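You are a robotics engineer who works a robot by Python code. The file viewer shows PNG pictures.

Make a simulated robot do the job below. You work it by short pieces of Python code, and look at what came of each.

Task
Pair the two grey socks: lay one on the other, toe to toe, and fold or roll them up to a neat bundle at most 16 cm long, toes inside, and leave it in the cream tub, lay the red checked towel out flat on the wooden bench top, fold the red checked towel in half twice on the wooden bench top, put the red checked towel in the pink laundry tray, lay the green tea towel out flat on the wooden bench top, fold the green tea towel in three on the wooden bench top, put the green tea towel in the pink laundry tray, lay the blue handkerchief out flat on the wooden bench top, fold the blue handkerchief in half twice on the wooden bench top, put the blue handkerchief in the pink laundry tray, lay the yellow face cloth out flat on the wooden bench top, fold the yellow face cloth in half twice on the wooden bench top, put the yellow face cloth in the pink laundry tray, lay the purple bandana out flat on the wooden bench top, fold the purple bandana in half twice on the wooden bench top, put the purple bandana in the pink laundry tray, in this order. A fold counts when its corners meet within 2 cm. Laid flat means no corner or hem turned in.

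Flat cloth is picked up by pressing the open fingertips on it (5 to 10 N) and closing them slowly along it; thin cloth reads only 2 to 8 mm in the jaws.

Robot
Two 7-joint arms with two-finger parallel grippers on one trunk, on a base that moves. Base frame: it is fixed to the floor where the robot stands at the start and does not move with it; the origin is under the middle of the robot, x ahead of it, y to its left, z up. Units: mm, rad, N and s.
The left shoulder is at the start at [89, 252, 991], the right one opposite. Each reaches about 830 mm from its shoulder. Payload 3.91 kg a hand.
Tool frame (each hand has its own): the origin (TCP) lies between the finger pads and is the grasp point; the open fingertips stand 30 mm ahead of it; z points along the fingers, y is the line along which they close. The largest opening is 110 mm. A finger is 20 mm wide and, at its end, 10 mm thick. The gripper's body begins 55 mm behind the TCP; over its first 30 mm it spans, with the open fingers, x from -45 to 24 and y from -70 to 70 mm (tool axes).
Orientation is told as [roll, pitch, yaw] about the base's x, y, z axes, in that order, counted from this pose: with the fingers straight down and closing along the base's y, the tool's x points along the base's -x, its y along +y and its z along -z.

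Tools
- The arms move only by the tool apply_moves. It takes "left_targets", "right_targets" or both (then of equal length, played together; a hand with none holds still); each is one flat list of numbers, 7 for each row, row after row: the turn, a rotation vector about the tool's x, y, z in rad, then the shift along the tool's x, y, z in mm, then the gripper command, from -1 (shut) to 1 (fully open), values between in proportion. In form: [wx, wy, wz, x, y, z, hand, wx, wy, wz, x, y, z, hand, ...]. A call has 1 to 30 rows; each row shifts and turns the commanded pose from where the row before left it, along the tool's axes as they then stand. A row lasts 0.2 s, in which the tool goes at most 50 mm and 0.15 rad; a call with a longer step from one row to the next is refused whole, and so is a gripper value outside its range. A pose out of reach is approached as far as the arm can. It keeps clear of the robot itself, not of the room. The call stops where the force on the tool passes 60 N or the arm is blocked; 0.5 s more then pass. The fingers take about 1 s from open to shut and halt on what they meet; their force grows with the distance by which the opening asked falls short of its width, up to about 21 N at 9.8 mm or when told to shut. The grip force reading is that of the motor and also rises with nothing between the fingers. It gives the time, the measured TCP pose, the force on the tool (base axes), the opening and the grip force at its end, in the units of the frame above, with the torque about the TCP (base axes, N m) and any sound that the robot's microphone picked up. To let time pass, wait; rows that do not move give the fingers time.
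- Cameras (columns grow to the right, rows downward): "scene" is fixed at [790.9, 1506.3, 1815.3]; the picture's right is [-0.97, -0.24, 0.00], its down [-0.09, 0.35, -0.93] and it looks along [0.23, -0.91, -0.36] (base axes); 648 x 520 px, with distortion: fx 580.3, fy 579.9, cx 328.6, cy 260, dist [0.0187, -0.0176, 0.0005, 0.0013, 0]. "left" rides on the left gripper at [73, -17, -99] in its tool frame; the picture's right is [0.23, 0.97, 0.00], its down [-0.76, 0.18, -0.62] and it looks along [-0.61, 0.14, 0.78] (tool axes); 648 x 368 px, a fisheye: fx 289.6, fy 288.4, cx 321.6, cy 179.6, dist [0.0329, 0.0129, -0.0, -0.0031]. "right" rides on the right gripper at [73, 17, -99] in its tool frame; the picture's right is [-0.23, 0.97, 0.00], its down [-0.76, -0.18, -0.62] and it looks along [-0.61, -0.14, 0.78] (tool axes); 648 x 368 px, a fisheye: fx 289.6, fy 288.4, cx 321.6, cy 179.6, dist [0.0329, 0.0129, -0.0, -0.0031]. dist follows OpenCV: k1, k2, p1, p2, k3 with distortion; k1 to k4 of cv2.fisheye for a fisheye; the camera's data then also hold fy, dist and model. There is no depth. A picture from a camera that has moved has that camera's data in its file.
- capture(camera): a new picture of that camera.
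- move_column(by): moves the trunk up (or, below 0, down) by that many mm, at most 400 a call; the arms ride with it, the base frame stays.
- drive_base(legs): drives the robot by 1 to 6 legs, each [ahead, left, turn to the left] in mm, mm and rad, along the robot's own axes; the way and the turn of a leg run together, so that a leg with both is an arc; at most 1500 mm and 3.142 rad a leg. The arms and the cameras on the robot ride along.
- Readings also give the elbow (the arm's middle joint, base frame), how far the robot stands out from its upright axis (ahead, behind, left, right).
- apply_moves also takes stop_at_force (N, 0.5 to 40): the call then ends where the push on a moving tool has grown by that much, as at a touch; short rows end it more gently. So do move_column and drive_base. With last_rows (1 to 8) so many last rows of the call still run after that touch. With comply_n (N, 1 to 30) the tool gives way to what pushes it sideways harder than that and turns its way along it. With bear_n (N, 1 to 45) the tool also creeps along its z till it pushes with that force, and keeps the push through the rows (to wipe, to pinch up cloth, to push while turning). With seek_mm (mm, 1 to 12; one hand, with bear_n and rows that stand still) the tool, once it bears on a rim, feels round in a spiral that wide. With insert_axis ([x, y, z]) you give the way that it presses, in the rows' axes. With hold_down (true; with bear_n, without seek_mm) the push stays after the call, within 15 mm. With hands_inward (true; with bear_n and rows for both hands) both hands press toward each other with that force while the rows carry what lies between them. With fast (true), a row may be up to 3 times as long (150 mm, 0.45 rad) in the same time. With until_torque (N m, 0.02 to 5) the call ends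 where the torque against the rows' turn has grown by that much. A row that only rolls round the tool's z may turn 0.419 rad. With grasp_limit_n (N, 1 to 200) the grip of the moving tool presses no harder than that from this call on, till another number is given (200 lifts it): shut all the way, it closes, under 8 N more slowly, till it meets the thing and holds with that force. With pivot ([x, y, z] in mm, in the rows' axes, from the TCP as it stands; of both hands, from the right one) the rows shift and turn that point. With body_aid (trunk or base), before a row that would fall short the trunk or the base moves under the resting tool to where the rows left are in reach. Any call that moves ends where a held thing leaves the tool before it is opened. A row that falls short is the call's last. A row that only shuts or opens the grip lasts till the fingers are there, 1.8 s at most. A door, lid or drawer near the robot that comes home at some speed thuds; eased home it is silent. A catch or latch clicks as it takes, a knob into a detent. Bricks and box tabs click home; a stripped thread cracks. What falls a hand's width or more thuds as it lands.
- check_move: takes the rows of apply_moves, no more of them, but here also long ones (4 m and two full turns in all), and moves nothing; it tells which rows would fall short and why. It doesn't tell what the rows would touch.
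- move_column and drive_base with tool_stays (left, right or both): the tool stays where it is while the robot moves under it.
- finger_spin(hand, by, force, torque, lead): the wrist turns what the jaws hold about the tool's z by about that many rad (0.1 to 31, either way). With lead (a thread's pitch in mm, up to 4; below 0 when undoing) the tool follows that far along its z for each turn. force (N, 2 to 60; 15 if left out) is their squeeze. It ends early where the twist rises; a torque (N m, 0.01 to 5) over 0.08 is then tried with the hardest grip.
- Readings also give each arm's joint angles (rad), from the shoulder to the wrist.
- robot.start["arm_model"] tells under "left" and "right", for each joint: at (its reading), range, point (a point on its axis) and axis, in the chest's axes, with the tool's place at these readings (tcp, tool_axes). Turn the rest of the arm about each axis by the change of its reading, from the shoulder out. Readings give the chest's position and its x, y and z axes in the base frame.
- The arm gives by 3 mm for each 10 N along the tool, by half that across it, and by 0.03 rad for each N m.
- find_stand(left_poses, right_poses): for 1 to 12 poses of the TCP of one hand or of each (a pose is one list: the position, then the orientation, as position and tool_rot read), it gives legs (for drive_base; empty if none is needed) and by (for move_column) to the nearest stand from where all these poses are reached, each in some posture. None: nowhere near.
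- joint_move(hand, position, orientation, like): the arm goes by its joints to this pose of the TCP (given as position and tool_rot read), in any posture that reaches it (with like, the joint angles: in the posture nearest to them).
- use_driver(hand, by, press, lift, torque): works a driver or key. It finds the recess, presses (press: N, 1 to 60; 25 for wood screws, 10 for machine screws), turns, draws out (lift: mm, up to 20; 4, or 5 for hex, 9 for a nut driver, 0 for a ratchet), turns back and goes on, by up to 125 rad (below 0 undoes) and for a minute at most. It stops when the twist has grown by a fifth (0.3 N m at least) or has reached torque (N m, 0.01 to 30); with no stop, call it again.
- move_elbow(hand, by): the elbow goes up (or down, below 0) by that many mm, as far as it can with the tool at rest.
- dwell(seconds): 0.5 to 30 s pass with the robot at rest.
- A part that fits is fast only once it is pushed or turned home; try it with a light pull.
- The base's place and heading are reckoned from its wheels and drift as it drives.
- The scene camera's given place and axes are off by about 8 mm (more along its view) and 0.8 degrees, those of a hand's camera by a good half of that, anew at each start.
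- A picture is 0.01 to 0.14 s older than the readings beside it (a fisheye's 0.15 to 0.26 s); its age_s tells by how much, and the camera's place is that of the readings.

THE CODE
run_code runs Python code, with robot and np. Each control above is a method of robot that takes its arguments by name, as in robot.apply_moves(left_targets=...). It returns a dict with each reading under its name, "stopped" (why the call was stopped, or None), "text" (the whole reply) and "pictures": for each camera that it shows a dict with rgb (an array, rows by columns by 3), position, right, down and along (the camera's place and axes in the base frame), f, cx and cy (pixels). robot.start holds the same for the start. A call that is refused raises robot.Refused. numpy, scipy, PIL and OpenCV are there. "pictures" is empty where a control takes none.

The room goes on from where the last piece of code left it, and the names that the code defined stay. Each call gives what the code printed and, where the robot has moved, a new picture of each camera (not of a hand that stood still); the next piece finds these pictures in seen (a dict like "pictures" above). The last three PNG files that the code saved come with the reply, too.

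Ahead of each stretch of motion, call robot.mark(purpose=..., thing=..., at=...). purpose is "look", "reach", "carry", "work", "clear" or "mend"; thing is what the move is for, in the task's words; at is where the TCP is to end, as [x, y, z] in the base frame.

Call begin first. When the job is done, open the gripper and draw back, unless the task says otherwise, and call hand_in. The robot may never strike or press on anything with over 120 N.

Request:
begin()

```text
The code runs in /workdir/runs/start0.
time_s: 0.0
left_position: [532.2, 154.8, 1147.0]
left_tool_rot: [0.0, 0.0, 0.001]
left_contact_force: [0.3, 0.4, -0.3]
left_ft_torque: [0.01, 0.01, -0.02]
left_width: 110.1
left_gripper_force: 0.1
left_joint angles: [2.882, 0.379, -1.606, 1.148, -1.052, 2.011, -2.264]
left_elbow: [340.6, 348.7, 1188.7]
right_position: [366.6, -227.4, 1086.5]
right_tool_rot: [0.0, -0.001, 0.0]
right_contact_force: [0.5, 0.6, -0.2]
right_ft_torque: [0.04, -0.01, 0.04]
right_width: 109.8
right_gripper_force: 0.0
right_joint angles: [2.78, 0.86, -1.297, 1.993, -0.874, 2.011, -1.794]
right_elbow: [285.5, -486.0, 1129.1]
trunk travel left (down, up): [-250.0, 264.0]
robot x, y, heading: [0.9, 0.0, 0.004]
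stands out: [586.0, 321.0, 416.0, 557.0]
chest position: [73.3, -0.6, 1003.1]
chest axes: [[0.8068, 0.0, -0.5908], [0.0, 1.0, 0.0], [0.5908, 0.0, 0.8068]]
at 0 s; pictures: scene, right, left
```

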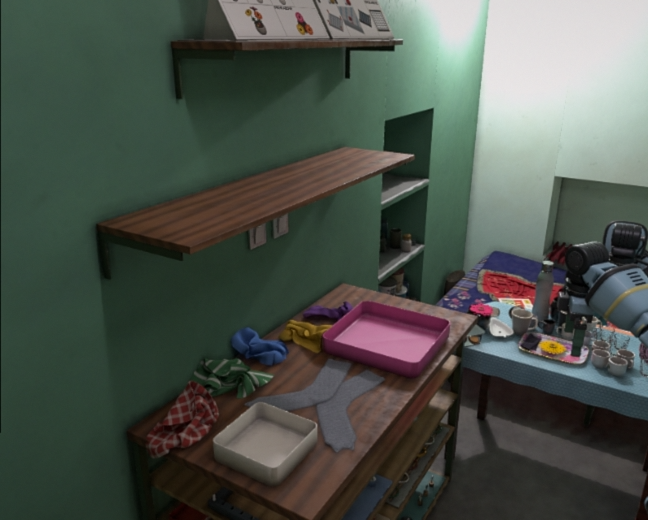

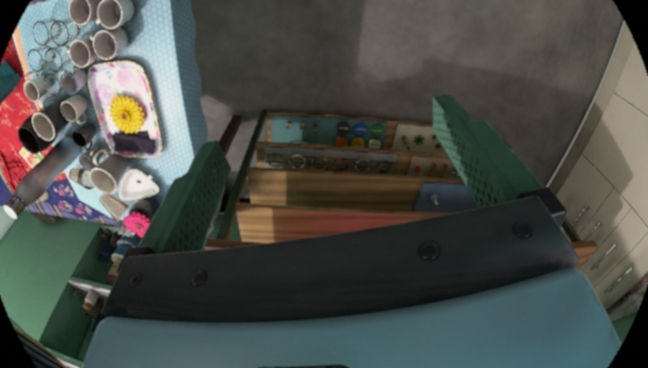

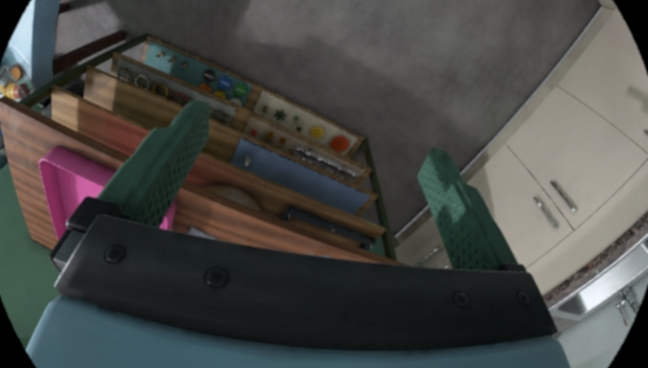

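```python
import cv2, json
from PIL import Image
s=robot.start
for k,v in s.items():
    if k not in('pictures',): print(k, v if k!='text' else '')
for c,p in s['pictures'].items():
    print(c,{k:v for k,v in p.items() if k!='rgb'})
im=s['pictures']['scene']['rgb']
Image.fromarray(im[260:520,110:490]).resize((1520,1040),Image.BICUBIC).save('a.png')
print([m for m in dir(robot) if not m.startswith('_')])
```

```text
stopped None
text 
time_s 0.0
left_position [532.2, 154.8, 1147.0]
left_tool_rot [0.0, 0.0, 0.001]
left_contact_force [0.3, 0.4, -0.3]
left_ft_torque [0.01, 0.01, -0.02]
left_width 110.1
left_gripper_force 0.1
left_joint angles [2.882, 0.379, -1.606, 1.148, -1.052, 2.011, -2.264]
left_elbow [340.6, 348.7, 1188.7]
right_position [366.6, -227.4, 1086.5]
right_tool_rot [0.0, -0.001, 0.0]
right_contact_force [0.5, 0.6, -0.2]
right_ft_torque [0.04, -0.01, 0.04]
right_width 109.8
right_gripper_force 0.0
right_joint angles [2.78, 0.86, -1.297, 1.993, -0.874, 2.011, -1.794]
right_elbow [285.5, -486.0, 1129.1]
trunk travel left (down, up) [-250.0, 264.0]
robot x, y, heading [0.9, 0.0, 0.004]
stands out [586.0, 321.0, 416.0, 557.0]
chest position [73.3, -0.6, 1003.1]
chest axes [[0.8068, 0.0, -0.5908], [0.0, 1.0, 0.0], [0.5908, 0.0, 0.8068]]
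arm_model {'left': {'at': [2.88101, 0.37821, -1.6057, 1.14878, -1.05261, 2.00992, -2.26422], 'range': [[-1.15192, 2.96706], [-0.40143, 2.56563], [-2.56563, 2.56563], [0.03491, 2.51327], [-2.86234, 2.86234], [-2.00713, 2.00713], [-3.00197, 3.00197]], 'point': [[20.0, 182.0, 0.0], [20.0, 252.0, 0.0], [43.9, 288.9, 89.7], [103.6, 347.0, 309.3], [129.7, 300.1, 396.9], [174.7, 154.7, 540.0], [207.2, 154.7, 495.6]], 'axis': [[0.0, -1.0, 0.0], [-0.9662, 0.0, 0.2577], [-0.2394, -0.3693, -0.898], [0.9623, 0.0324, -0.2699], [-0.2155, 0.6961, -0.6849], [0.6206, 0.6391, 0.4543], [-0.5908, 0.0001, 0.8068]], 'slides': [False, False, False, False, False, False, False], 'tcp': [287.0, 154.7, 386.7], 'tool_axes': [[-0.8068, 0.0, -0.5908], [0.0001, 1.0, -0.0001], [0.5908, -0.0001, -0.8068]]}, 'right': {'at': [2.77979, 0.86115, -1.29608, 1.99247, -0.87476, 2.00992, -1.7935], 'range': [[-1.15192, 2.96706], [-0.40143, 2.56563], [-2.56563, 2.56563], [0.03491, 2.51327], [-2.86234, 2.86234], [-2.00713, 2.00713], [-3.00197, 3.00197]], 'point': [[20.0, -182.0, 0.0], [20.0, -252.0, 0.0], [43.0, -327.7, 60.8], [96.9, -485.6, 226.2], [94.4, -411.9, 297.8], [75.6, -227.6, 394.1], [108.1, -227.5, 349.8]], 'axis': [[0.0, -1.0, 0.0], [0.9352, 0.0, -0.354], [0.2307, -0.7586, 0.6094], [-0.973, -0.1768, 0.1482], [-0.0901, 0.8826, 0.4613], [-0.7869, 0.2209, -0.5762], [0.5909, 0.0003, -0.8068]], 'slides': [False, False, False, False, False, False, False], 'tcp': [187.9, -227.5, 240.8], 'tool_axes': [[-0.8068, 0.0, -0.5909], [-0.0002, 1.0, 0.0002], [0.5909, 0.0003, -0.8068]]}}
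scene {'position': array([ 790.9, 1506.3, 1815.3]), 'right': array([-0.9697, -0.2445,  0.    ]), 'down': array([-0.0874,  0.3467, -0.9339]), 'along': array([ 0.2283, -0.9056, -0.3575]), 'f': 580.3, 'cx': 328.6, 'cy': 260.0, 'fy': 579.9, 'dist': array([ 0.0187, -0.0176,  0.0005,  0.0013,  0.    ]), 'model': 'radial', 'age_s': 0.06}
right {'position': array([ 293. , -210.3, 1185.4]), 'right': array([ 2.278e-01,  9.738e-01, -6.000e-04]), 'down': array([ 0.762 , -0.1778,  0.6227]), 'along': array([ 0.6061, -0.1424, -0.7825]), 'f': 289.6, 'cx': 321.6, 'cy': 179.6, 'fy': 288.4, 'dist': array([ 0.0329,  0.0129, -0.    , -0.0031]), 'model': 'fisheye', 'age_s': 0.213}
left {'position': array([ 461.4,  138.2, 1244.4]), 'right': array([-0.2269,  0.9739, -0.0016]), 'down': array([0.7617, 0.1785, 0.6228]), 'along': array([ 0.6069,  0.1401, -0.7824]), 'f': 289.6, 'cx': 321.6, 'cy': 179.6, 'fy': 288.4, 'dist': array([ 0.0329,  0.0129, -0.    , -0.0031]), 'model': 'fisheye', 'age_s': 0.244}
['Refused', 'start']
at 0 s; pictures: a.png
```

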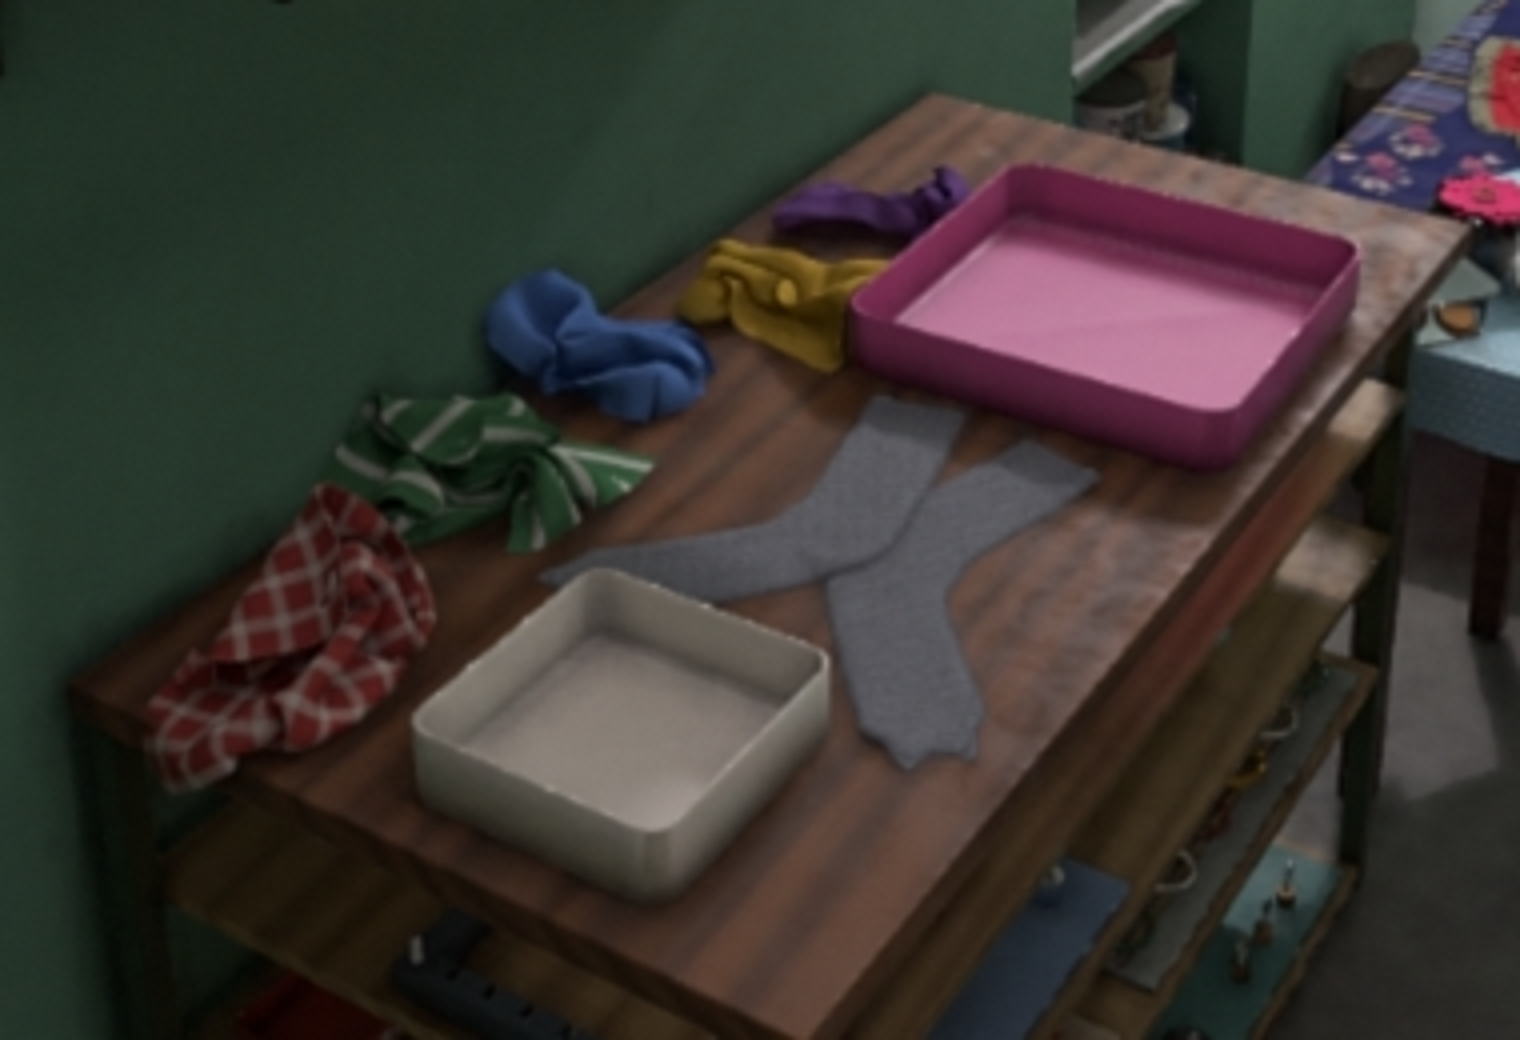

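```python
from scipy.spatial.transform import Rotation as Rot
def cam_K(p): return np.array([[p['f'],0,p['cx']],[0,p['fy'],p['cy']],[0,0,1.]])
def cam_R(p): return np.array([p['right'],p['down'],p['along']],float)
def rays(p,uv):
    uv=np.asarray(uv,float).reshape(-1,1,2)
    if p['model']=='fisheye': n=cv2.fisheye.undistortPoints(uv,cam_K(p),np.array(p['dist'],float))
    else: n=cv2.undistortPoints(uv,cam_K(p),np.array(p['dist'],float))
    n=n.reshape(-1,2); d=np.c_[n,np.ones(len(n))]@cam_R(p)
    return d/np.linalg.norm(d,axis=1,keepdims=True)
def bp(p,uv,z):
    d=rays(p,uv); o=np.array(p['position'],float); t=(z-o[2])/d[:,2]
    return o+d*t[:,None]
def proj(p,P):
    P=np.asarray(P,float).reshape(-1,3); c=(P-np.array(p['position']))@cam_R(p).T
    if p['model']=='fisheye':
        r=np.hypot(c[:,0],c[:,1])+1e-9; th=np.arctan2(r,c[:,2]); k=p['dist']
        td=th*(1+k[0]*th**2+k[1]*th**4+k[2]*th**6+k[3]*th**8)
        uv=np.c_[p['f']*td*c[:,0]/r+p['cx'],p['fy']*td*c[:,1]/r+p['cy']]
        uv[th>1.45]=-1e4
        return uv
    x=c[:,0]/c[:,2];y=c[:,1]/c[:,2];k=p['dist'];r2=x*x+y*y
    m=1+k[0]*r2+k[1]*r2**2+k[4]*r2**3
    xd=x*m+2*k[2]*x*y+k[3]*(r2+2*x*x); yd=y*m+k[2]*(r2+2*y*y)+2*k[3]*x*y
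    return np.c_[p['f']*xd+p['cx'],p['fy']*yd+p['cy']]
def tri(obs):
    A=np.zeros((3,3));b=np.zeros(3);L=[]
    for p,uv in obs:
        d=rays(p,uv)[0];o=np.array(p['position'],float);M=np.eye(3)-np.outer(d,d);A+=M;b+=M@o;L.append((M,o))
    X=np.linalg.solve(A,b);return X,[round(np.linalg.norm(M@(X-o)),1) for M,o in L]
def zoom(p,box,sc,name,grid=20,gain=1.0):
    x0,y0,x1,y1=box
    im=p['rgb'][y0:y1,x0:x1].astype(float)
    if gain!=1: im=255*(im/255)**(1/gain)
    im=cv2.resize(im.astype(np.uint8),None,fx=sc,fy=sc,interpolation=cv2.INTER_CUBIC)
    im=np.ascontiguousarray(im)
    if grid:
        for x in range((x0//grid+1)*grid,x1,grid):
            X=int((x-x0+.5)*sc);cv2.line(im,(X,0),(X,8),(255,255,0),1);cv2.putText(im,str(x),(X-12,20),0,.4,(255,255,0),1)
        for y in range((y0//grid+1)*grid,y1,grid):
            Y=int((y-y0+.5)*sc);cv2.line(im,(0,Y),(8,Y),(255,255,0),1);cv2.putText(im,str(y),(10,Y+4),0,.4,(255,255,0),1)
    Image.fromarray(im).save(name)
P0=s['pictures']
zoom(P0['left'],(0,20,420,300),3.5,'a.png',gain=1.3)
zoom(P0['right'],(180,80,620,300),3.5,'b.png',gain=1.3)
zoom(P0['scene'],(300,270,520,520),5,'c.png',gain=1.3)
```

```text
at 0 s; pictures: a.png, b.png, c.png
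```

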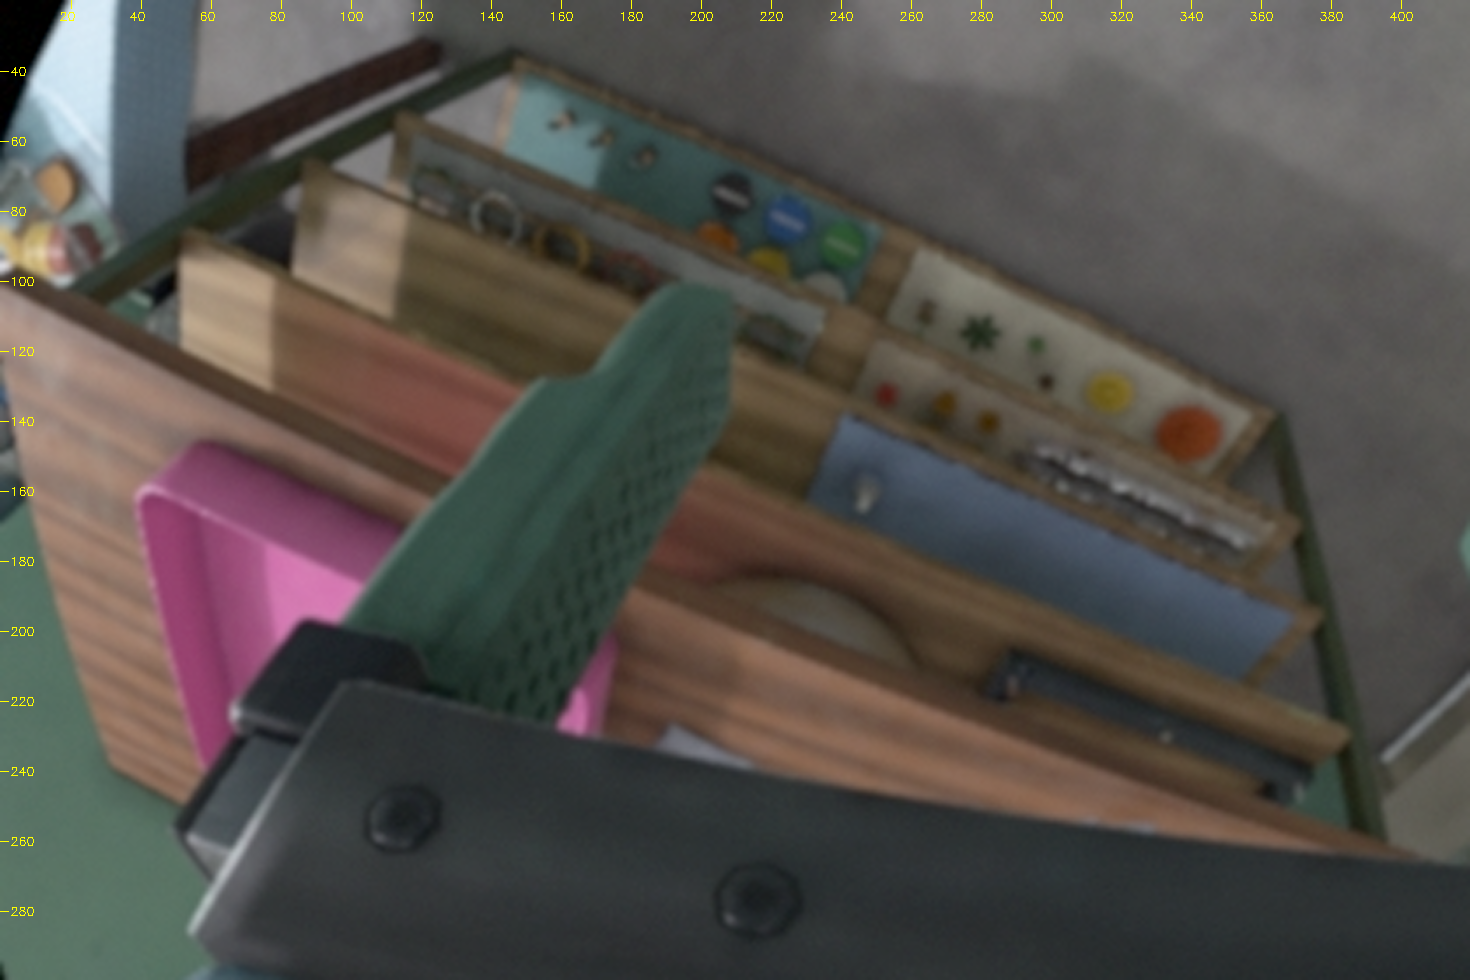

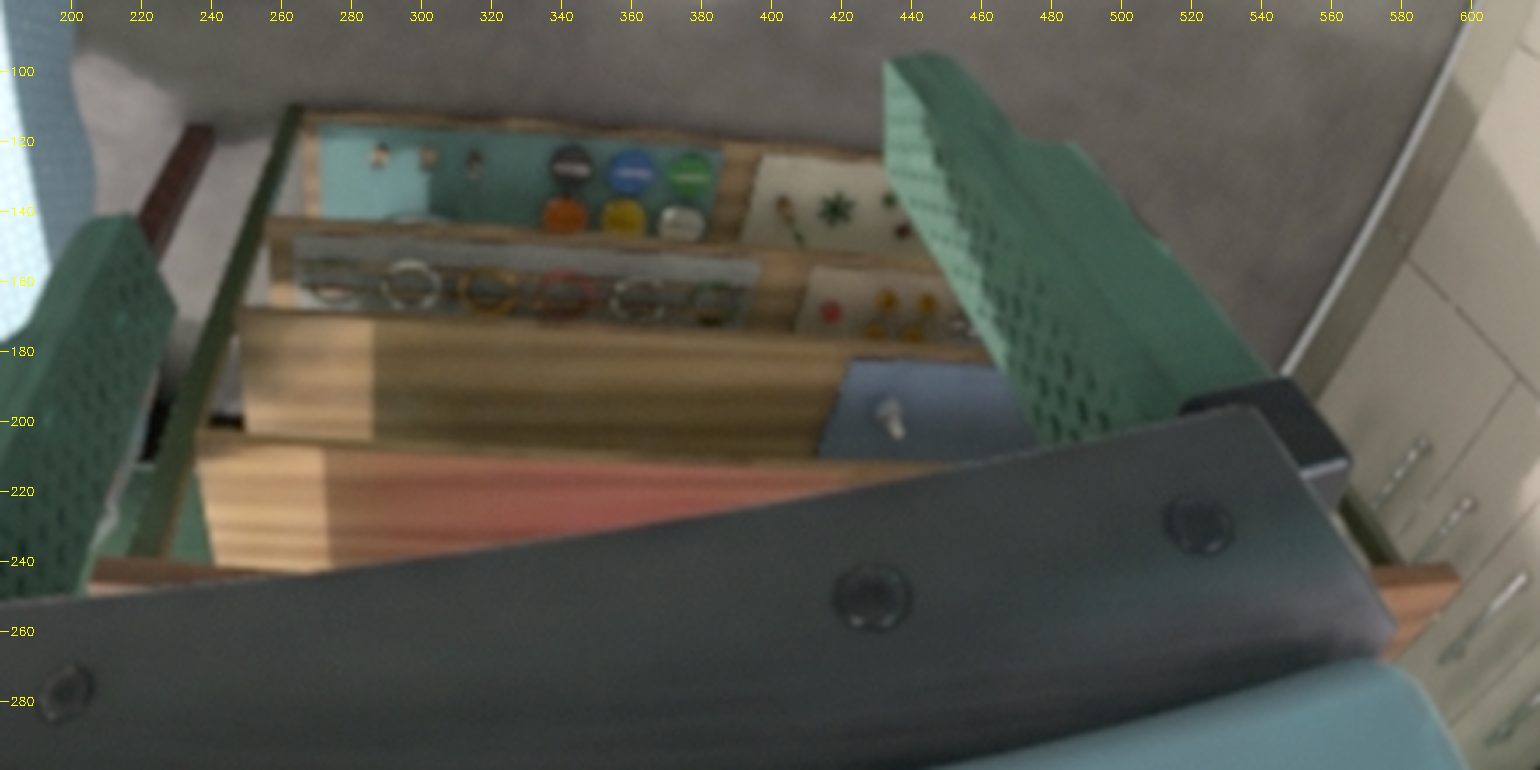

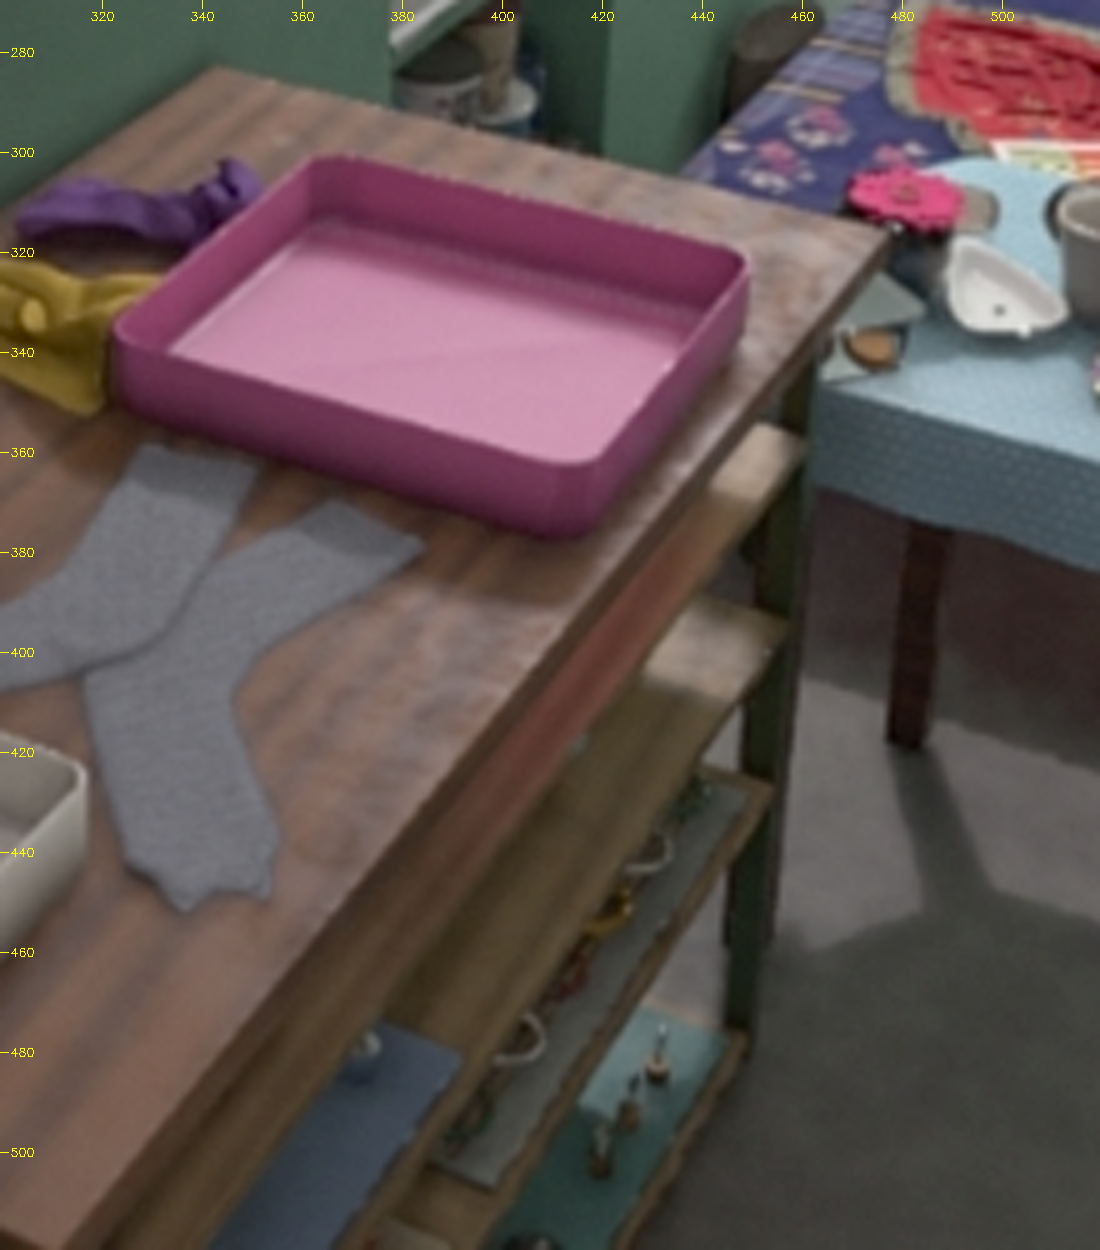

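```python
S,L,R=P0['scene'],P0['left'],P0['right']
print('far right corner',tri([(S,(343.5,283)),(L,(32,238))]))
print('sock corner',tri([(S,(384.5,378.3)),(L,(192,227))]))
print('near left corner',tri([(S,(312,520)),(R,(596.5,245))]))
print('shelf corner',tri([(S,(461,358)),(L,(53,85)),(R,(236,202))]))
print('tray rim',tri([(S,(449,321)),(L,(39.5,159))]))
for z in (780,800,820):
    print(z)
    print(bp(S,[(343.5,283),(477.5,315.5),(312,520),(127.5,432),(384.5,378.3)],z).round())
```

```text
far right corner (array([1291.23694062, -740.61457214,  823.72434086]), [np.float64(4.2), np.float64(4.2)])
sock corner (array([1002.72183391,  -50.99409279,  819.31152677]), [np.float64(2.3), np.float64(2.3)])
near left corner (array([1073.52748947,  529.77575338,  793.57519718]), [np.float64(4.4), np.float64(4.4)])
shelf corner (array([ 772.15430913, -568.84046824,  621.98219755]), [np.float64(8.7), np.float64(9.0), np.float64(15.6)])
tray rim (array([ 828.77516244, -391.08343787,  875.96574681]), [np.float64(0.3), np.float64(0.3)])
780
[[1316. -850.  780.]
 [ 725. -661.  780.]
 [1081.  512.  780.]
 [1670.  333.  780.]
 [1013. -116.  780.]]
800
[[1305. -805.  800.]
 [ 727. -619.  800.]
 [1075.  532.  800.]
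 [1653.  355.  800.]
 [1008.  -85.  800.]]
820
[[1295. -759.  820.]
 [ 728. -577.  820.]
 [1070.  551.  820.]
 [1636.  378.  820.]
 [1004.  -54.  820.]]
at 0 s; pictures: none, as the robot has not moved
```

```python
ZT=820.
BA=np.radians(-16.9); BO=np.array([899.,-13.,0])  # bench frame: origin middle of front edge; u away from robot, v to the left
def Rz(a): return np.array([[np.cos(a),-np.sin(a),0],[np.sin(a),np.cos(a),0],[0,0,1.]])
def B2W(P): return np.asarray(P,float)@Rz(BA).T+BO
def W2B(P): return (np.asarray(P,float)-BO)@Rz(BA)
def ortho(p,ur=(-50,650),vr=(-650,650),sc=1.1,z=None,name=None,gain=1.3,grid=50,pts=None):
    z=ZT if z is None else z
    H=int((ur[1]-ur[0])*sc);W=int((vr[1]-vr[0])*sc)
    vv,uu=np.meshgrid(vr[1]-np.arange(W)/sc,ur[1]-np.arange(H)/sc)
    uv=proj(p,B2W(np.c_[uu.ravel(),vv.ravel(),np.full(H*W,z)])).astype(np.float32)
    im=cv2.remap(p['rgb'],uv[:,0].reshape(H,W),uv[:,1].reshape(H,W),cv2.INTER_CUBIC)
    raw=im.copy()
    im=(255*(im/255.)**(1/gain)).astype(np.uint8)
    if grid:
        ov=im.copy()
        for u in range(int(np.ceil(ur[0]/grid))*grid,int(ur[1])+1,grid):
            Y=int((ur[1]-u)*sc);cv2.line(ov,(0,Y),(W,Y),(255,255,255),1)
        for v in range(int(np.ceil(vr[0]/grid))*grid,int(vr[1])+1,grid):
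            X=int((vr[1]-v)*sc);cv2.line(ov,(X,0),(X,H),(255,255,255),1)
        im=cv2.addWeighted(ov,.22,im,.78,0)
        for u in range(int(np.ceil(ur[0]/grid))*grid,int(ur[1])+1,grid):
            Y=int((ur[1]-u)*sc);cv2.putText(im,str(u),(2,Y+4),0,.42,(255,255,0),1)
        for v in range(int(np.ceil(vr[0]/grid))*grid,int(vr[1])+1,grid):
            X=int((vr[1]-v)*sc);cv2.putText(im,str(v),(X-14,12),0,.42,(255,255,0),1)
    if pts is not None:
        for q in pts: cv2.circle(im,(int((vr[1]-q[1])*sc),int((ur[1]-q[0])*sc)),4,(0,255,255),1)
    if name: Image.fromarray(im).save(name)
    return im if name is None else raw
ortho(S,name='a.png');
ortho(S,z=875,name='b.png');
zoom(S,(80,0,440,300),3.5,'c.png',gain=1.3)
```

```text
at 0 s; pictures: a.png, b.png, c.png
```

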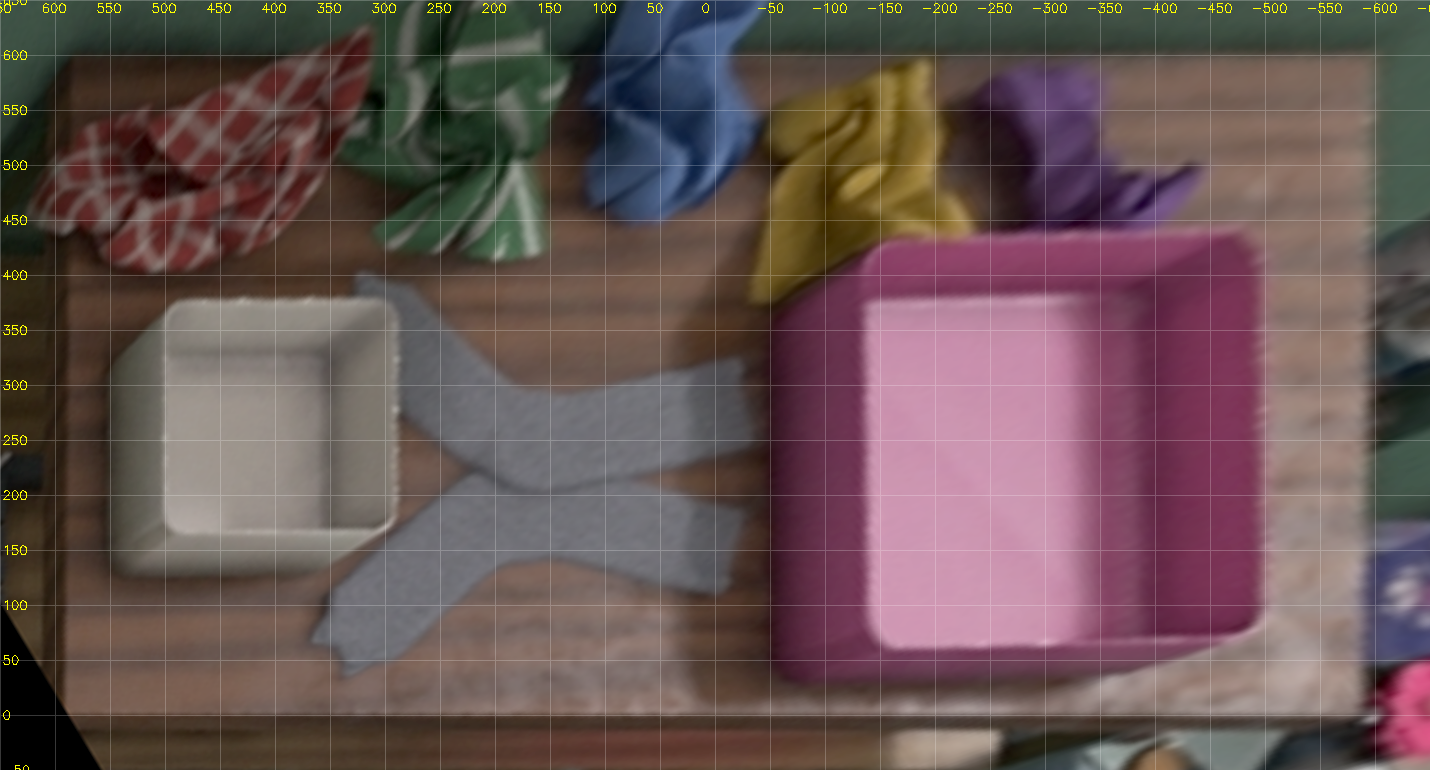

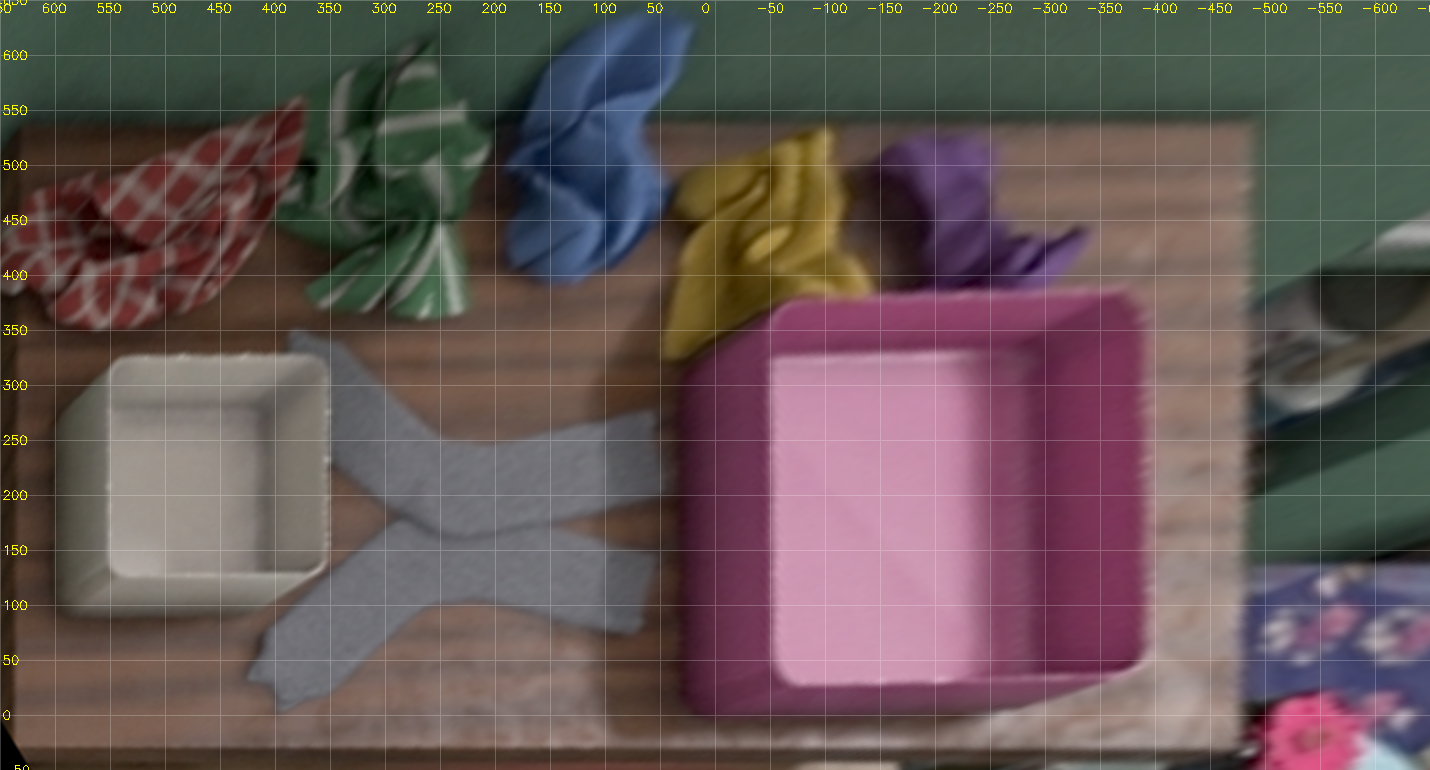

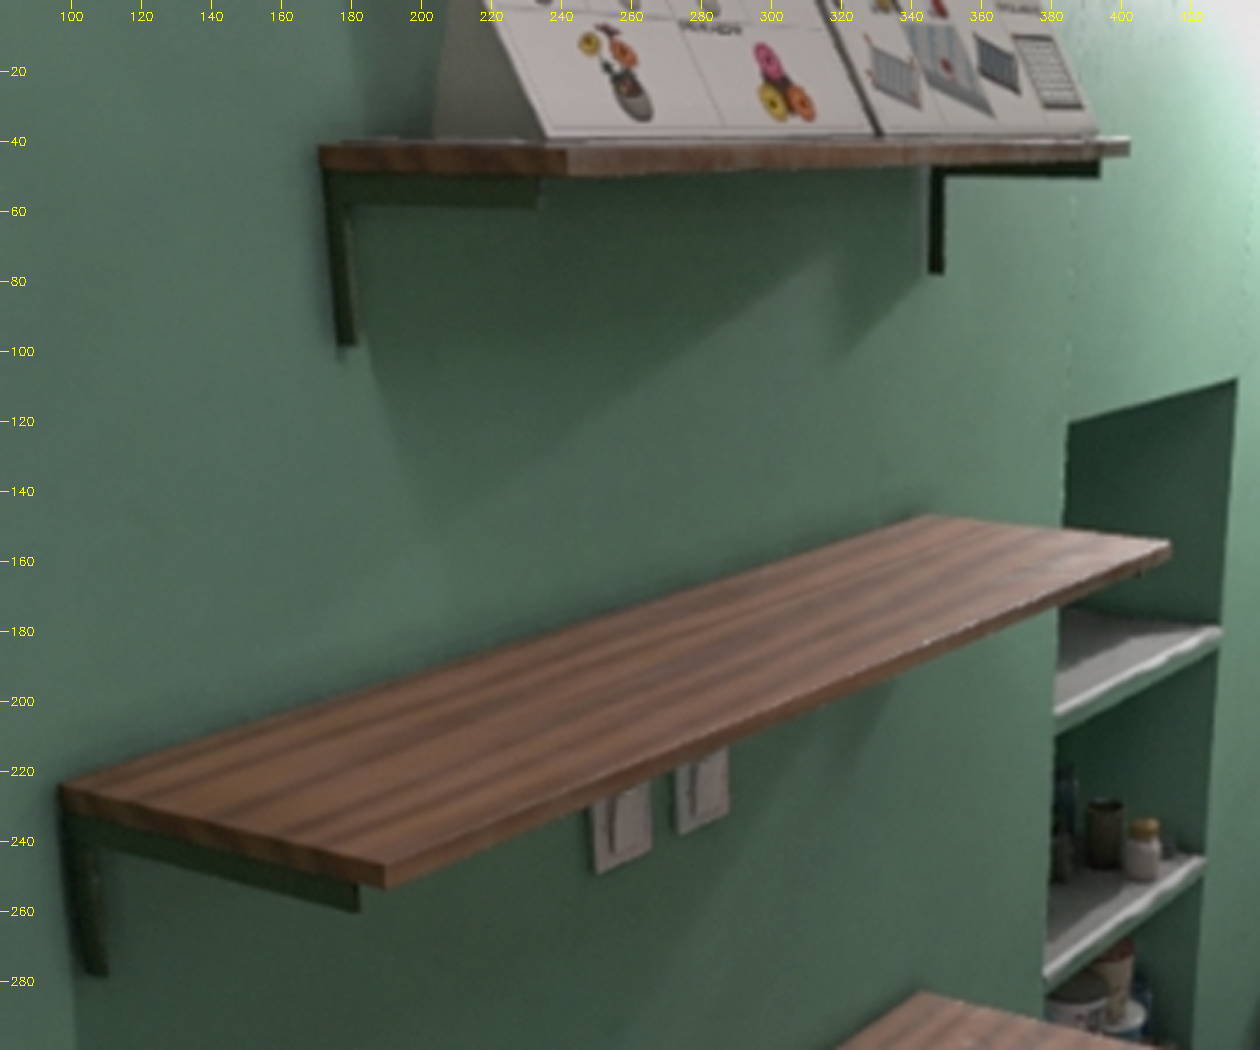

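```python
def bpu(p,uv,u):
    d=rays(p,uv)@Rz(BA); o=W2B(p['position']); t=(u-o[0])/d[:,0]; return o+d*t[:,None]
print('shelf back corners',bpu(S,[(96,224),(345,146.5)],605).round())
z=bpu(S,[(96,224)],605)[0,2]
print(W2B(bp(S,[(190,247),(414,154)],z)).round())
print('switch',bpu(S,[(250,249),(266,242),(273,238),(288,232)],605).round())
print('side table', W2B(bp(S,[(463,347),(648,396)],650)).round(), W2B(bp(S,[(481,419)],0)).round())
print('table', [ (W2B(tri([(S,a),(R,b)])[0]).round(),tri([(S,a),(R,b)])[1]) for a,b in [((552,347),(128,114)),((547,263),(10,210)),((483,310),(138,222))]])
print('robot',W2B([0,0,0]))
print(W2B(S['position']))
```

```text
shelf back corners [[ 605.  580. 1403.]
 [ 605. -615. 1408.]]
[[ 300.  585. 1403.]
 [ 313. -631. 1403.]]
switch [[ 605.   14. 1165.]
 [ 605.  -73. 1164.]
 [ 605. -114. 1166.]
 [ 605. -205. 1163.]]
side table [[  55. -625.  650.]
 [-605. -626.  650.]] [[   69. -1100.     0.]]
table [(array([-257., -792.,  656.]), [np.float64(5.8), np.float64(5.8)]), (array([ -143., -1081.,   893.]), [np.float64(7.6), np.float64(7.6)]), (array([  44., -843.,  717.]), [np.float64(9.3), np.float64(9.3)])]
robot [-863.95454058 -248.90269545    0.        ]
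[-545.09539117 1422.26197113 1815.3       ]
at 0 s; pictures: none, as the robot has not moved
```

```python
import time
R0=np.diag([-1.,1,-1])
def rpy2R(r): return Rot.from_euler('xyz',r).as_matrix()@R0
def R2rpy(Rm): return Rot.from_matrix(Rm@R0.T).as_euler('xyz')
def poseB(p,yaw=0,pitch=0): 
    Rm=Rz(BA+yaw)@Rot.from_euler('y',-pitch).as_matrix()@R0
    return list(B2W(p))+list(R2rpy(Rm))
for name,lp,rp in [('front',[poseB([60,320,850]),poseB([330,320,850])],[poseB([60,0,850]),poseB([330,0,850])]),
  ('deep',[poseB([60,320,850]),poseB([400,320,850])],[poseB([60,0,850]),poseB([400,0,850])]),
  ('deeper',[poseB([60,320,850]),poseB([480,420,850])],[poseB([60,0,850]),poseB([480,0,850])]),
  ('deepest',[poseB([560,420,850])],[poseB([560,0,850])]),
  ]:
    t=time.time();r=robot.find_stand(left_poses=lp,right_poses=rp);print(name,{k:v for k,v in r.items()},time.time()-t)
```

```text
front {'stopped': None, 'text': 'legs: [[675.0, 225.0, 0.0], [0.0, 0.0, -0.262]]\nby: -100.0', 'legs': [[675.0, 225.0, 0.0], [0.0, 0.0, -0.262]], 'by': -100.0, 'pictures': {}} 0.4212491512298584
deep {'stopped': None, 'text': 'legs: [[675.0, 225.0, 0.0], [0.0, 0.0, -0.262]]\nby: -100.0', 'legs': [[675.0, 225.0, 0.0], [0.0, 0.0, -0.262]], 'by': -100.0, 'pictures': {}} 0.4748518466949463
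deeper {'stopped': None, 'text': 'legs: None\nby: None', 'legs': None, 'by': None, 'pictures': {}} 0.3242344856262207
deepest {'stopped': None, 'text': 'legs: None\nby: None', 'legs': None, 'by': None, 'pictures': {}} 0.3294858932495117
at 0 s; pictures: scene
```

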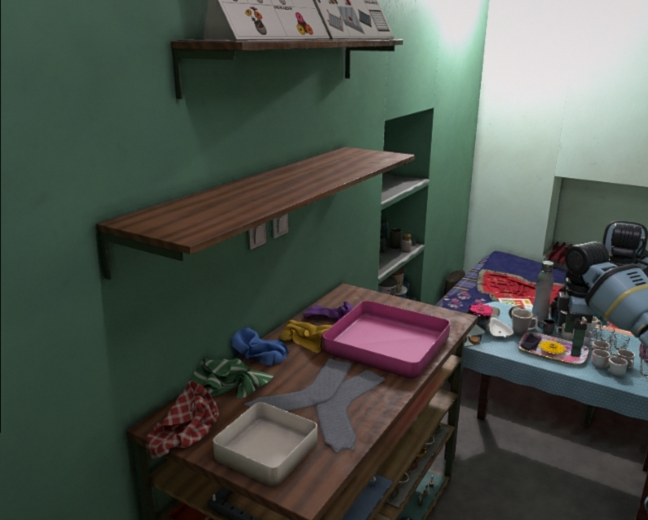

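```python
from scipy.optimize import least_squares
AM=s['arm_model']
def fk_chest(h,q):
    m=AM[h];T=np.eye(4);pts=[]
    for i in range(7):
        a=np.array(m['axis'][i]);a/=np.linalg.norm(a);p=np.array(m['point'][i])
        pts.append(T[:3,:3]@p+T[:3,3])
        Rm=Rot.from_rotvec(a*(q[i]-m['at'][i])).as_matrix()
        M=np.eye(4);M[:3,:3]=Rm;M[:3,3]=p-Rm@p;T=T@M
    return T[:3,:3]@np.array(m['tcp'])+T[:3,3], T[:3,:3]@np.array(m['tool_axes']).T, np.array(pts)
def fk(h,q,st):
    C=np.array(st['chest axes']).T;c=np.array(st['chest position'])
    p,Rm,pts=fk_chest(h,q);return C@p+c,C@Rm,pts@C.T+c
p,Rm,pts=fk('left',s['left_joint angles'],s);print(p.round(1),Rm.round(3),pts.round())
for name,lp,rp in [('a',[poseB([480,450,850],0,0.6)],None),('b',[poseB([520,450,850],0,0.8)],None),('c',[poseB([420,320,850])],None),('d',[poseB([450,320,850])],None),('e',[poseB([560,320,850],0,1.0)],None),
   ('f',[poseB([200,320,1250],0,1.0),poseB([400,320,850])],None),('g',[poseB([150,320,1200],0,0),poseB([350,320,850])],None)]:
    r=robot.find_stand(left_poses=lp)
    print(name,r['text'].replace('\n',' '), W2B([r['legs'][0][0],r['legs'][0][1],0]).round() if r['legs'] else None)
```

```text
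[ 533.2  154.7 1146. ] [[-1.    -0.001 -0.   ]
 [-0.001  1.    -0.   ]
 [ 0.    -0.    -1.   ]] [[  89.  181.  991.]
 [  89.  251.  991.]
 [ 162.  288. 1050.]
 [ 339.  347. 1192.]
 [ 412.  300. 1247.]
 [ 533.  155. 1336.]
 [ 533.  155. 1281.]]
a legs: [[675.0, 150.0, 0.0], [0.0, 0.0, -0.524]] by: 0.0 [-262.   91.    0.]
b legs: [[675.0, 150.0, 0.0], [0.0, 0.0, -0.524]] by: 0.0 [-262.   91.    0.]
c legs: [[675.0, 150.0, 0.0], [0.0, 0.0, -1.047]] by: 0.0 [-262.   91.    0.]
d legs: [[675.0, 150.0, 0.0], [0.0, 0.0, -1.047]] by: 0.0 [-262.   91.    0.]
e legs: [[675.0, 150.0, 0.0], [0.0, 0.0, -0.524]] by: 0.0 [-262.   91.    0.]
f legs: [[675.0, 150.0, 0.0], [0.0, 0.0, -0.524]] by: 0.0 [-262.   91.    0.]
g legs: [[675.0, 150.0, 0.0], [0.0, 0.0, -0.524]] by: 0.0 [-262.   91.    0.]
at 0 s; pictures: scene
```

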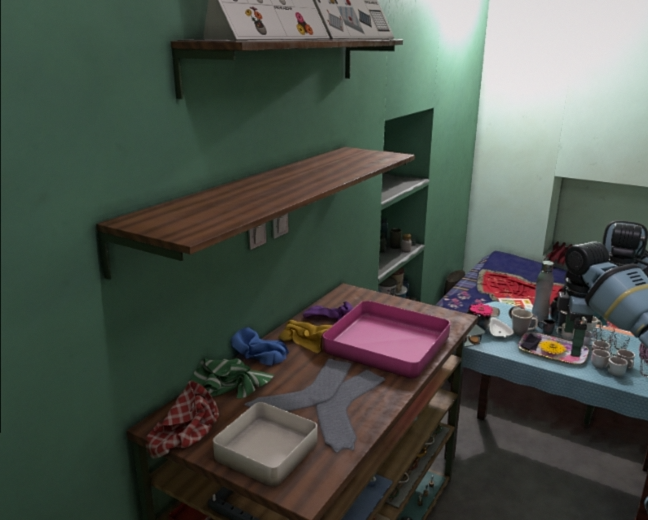

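```python
from scipy.interpolate import PchipInterpolator, CubicSpline
from scipy.spatial.transform import Slerp
print('cabinet floor line',W2B(bp(R,[(548,183),(612,15)],0)).round())
st=dict(s); LOG=[]; PICS=[]
GR={'left':1.0,'right':1.0}
def upd(r):
    global st
    st.update({k:v for k,v in r.items() if k!='pictures'}); LOG.append({k:v for k,v in r.items() if k!='pictures'})
    return r
def curW(h): return np.array(st[h+'_position'],float), rpy2R(st[h+'_tool_rot'])
def cur(h):
    p,Rm=curW(h); return W2B(p), Rz(BA).T@Rm
def ori(yaw=0,tilt=0,tdir=0):
    # degrees, bench frame. yaw about vertical, then fingers lean by tilt toward heading tdir
    a=np.radians(tdir); ax=np.array([np.sin(a),-np.cos(a),0])
    return Rot.from_rotvec(ax*np.radians(tilt)).as_matrix()@Rz(np.radians(yaw))@R0
def g_of(w): return float(np.clip(w/55.-1,-1,1))
def rows_from(p0,R0_,poses):
    out=[];p,Rm=p0,R0_
    for (p1,R1,g) in poses:
        out+=list(Rot.from_matrix(Rm.T@R1).as_rotvec())+list(Rm.T@(p1-p))+[float(np.clip(g,-1,1))]
        p,Rm=p1,R1
    return [float(x) for x in out]
def show(r=None):
    o=[]
    for h in('left','right'):
        p,Rm=cur(h); tip=p+30*Rm[:,2]
        o.append(f"{h}: tcp{p.round(1)} tip{tip.round(1)} z{Rm[:,2].round(2)} y{Rm[:,1].round(2)} w={st[h+'_width']} gf={st[h+'_gripper_force']} F={st[h+'_contact_force']} q={np.round(st[h+'_joint angles'],2)} el={W2B(st[h+'_elbow']).round()}")
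    print('t',st['time_s'],'stopped:',st.get('stopped'));print('\n'.join(o))
p,Rm=curW('left')
tgt=np.array([385,175,1080.])
n=6; ss=[(1-np.cos(np.pi*(i+1)/n))/2 for i in range(n)]
rows=rows_from(p,Rm,[(p+(tgt-p)*a,Rm,1) for a in ss])
print(robot.check_move(left_targets=rows)['text'])
robot.mark(purpose='reach',thing='grey socks',at=list(tgt))
r=upd(robot.apply_moves(left_targets=rows)); print(r['text'])
```

```text
cabinet floor line [[ 351. 1162.    0.]
 [-730. 1075.    0.]]
every row is in reach
time_s: 1.7
left_position: [386.3, 176.7, 1079.6]
left_tool_rot: [0.0, -0.002, 0.001]
left_contact_force: [0.0, -0.2, 0.1]
left_ft_torque: [0.01, 0.02, 0.0]
left_width: 110.1
left_gripper_force: 0.1
left_joint angles: [2.845, 0.728, -1.44, 1.939, -0.892, 1.881, -1.787]
left_elbow: [299.6, 453.1, 1154.9]
right_position: [366.8, -227.3, 1086.9]
right_tool_rot: [0.0, -0.001, 0.0]
right_contact_force: [-1.0, 0.5, 0.2]
right_ft_torque: [0.0, 0.01, -0.02]
right_width: 109.8
right_gripper_force: 0.0
right_joint angles: [2.777, 0.862, -1.297, 1.995, -0.878, 2.007, -1.794]
right_elbow: [285.6, -488.4, 1127.9]
left joints allow a turn about the tool's z of: [1.222, -4.712]
trunk travel left (down, up): [-250.0, 264.0]
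robot x, y, heading: [0.9, 0.0, 0.004]
stands out: [431.0, 321.0, 518.0, 557.0]
chest position: [73.0, 0.0, 1004.3]
chest axes: [[0.8076, 0.0, -0.5897], [0.0, 1.0, 0.0], [0.5897, 0.0, 0.8076]]
at 2 s; pictures: scene, left
```

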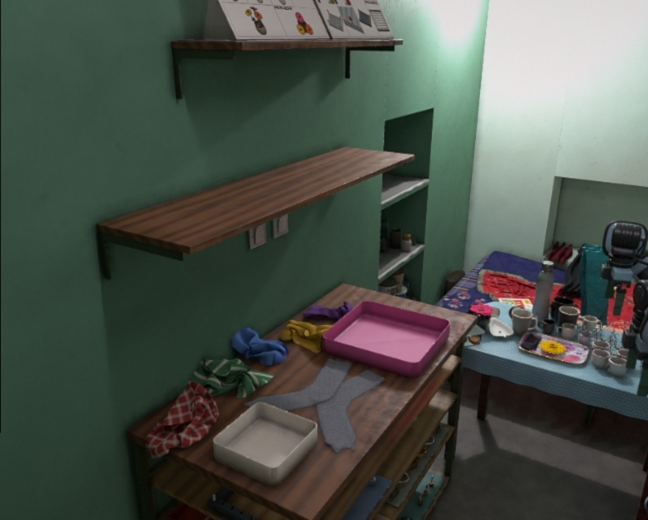

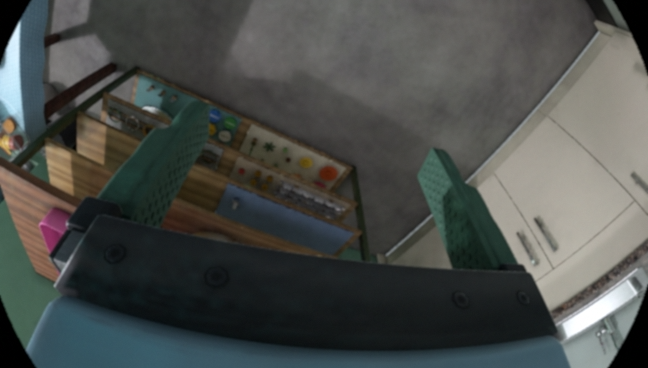

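```python
def leg_to(u,v,head):
    x,y,h=st['robot x, y, heading']; d=(B2W([u,v,0])-np.array([x,y,0]))@Rz(h); th=head-h
    if abs(th)<1e-3: return [float(d[0]),float(d[1]),float(th)]
    V=np.array([[np.sin(th),-(1-np.cos(th))],[1-np.cos(th),np.sin(th)]])/th
    a=np.linalg.solve(V,d[:2]); return [float(a[0]),float(a[1]),float(th)]
leg=leg_to(-390,150,BA);print(leg)
robot.mark(purpose='reach',thing='grey socks',at=list(B2W([-5,325,1080])))
r=upd(robot.drive_base(legs=[leg]));print(r['text']);print(W2B(st['robot x, y, heading'][:2]+[0]));show()
```

```text
[529.1534851683995, 324.9493488849667, -0.29896064358704166]
time_s: 5.5
left_position: [987.5, 294.6, 1079.3]
left_tool_rot: [0.0, 0.0, -0.297]
left_contact_force: [-0.2, 0.5, 0.7]
left_ft_torque: [-0.02, 0.01, 0.0]
left_width: 110.1
left_gripper_force: 0.0
left_joint angles: [2.845, 0.728, -1.44, 1.937, -0.892, 1.883, -1.789]
left_elbow: [983.9, 580.5, 1155.9]
right_position: [852.5, -86.0, 1087.0]
right_tool_rot: [0.001, 0.001, -0.295]
right_contact_force: [-0.1, -0.3, -0.3]
right_ft_torque: [-0.01, 0.0, -0.04]
right_width: 109.8
right_gripper_force: 0.1
right_joint angles: [2.777, 0.862, -1.297, 1.997, -0.878, 2.007, -1.794]
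right_elbow: [701.1, -309.1, 1127.0]
trunk travel left (down, up): [-252.0, 263.0]
robot x, y, heading: [567.8, 235.8, -0.298]
stands out: [431.0, 321.0, 518.0, 557.0]
chest position: [636.3, 216.5, 1004.2]
chest axes: [[0.7726, -0.2352, -0.5897], [0.2912, 0.9567, -0.0001], [0.5641, -0.1717, 0.8076]]
[-389.22336481  141.77465319    0.        ]
t 5.5 stopped: None
left: tcp[  -4.7  320.  1079.3] tip[  -4.7  320.  1049.3] z[ 0.  0. -1.] y[0. 1. 0.] w=110.1 gf=0.0 F=[-0.2, 0.5, 0.7] q=[ 2.84  0.73 -1.44  1.94 -0.89  1.88 -1.79] el=[ -91.  593. 1156.]
right: tcp[ -23.3  -83.4 1087. ] tip[ -23.3  -83.3 1057. ] z[-0.  0. -1.] y[0. 1. 0.] w=109.8 gf=0.1 F=[-0.1, -0.3, -0.3] q=[ 2.78  0.86 -1.3   2.   -0.88  2.01 -1.79] el=[-103. -341. 1127.]
at 6 s; pictures: scene, right, left
```

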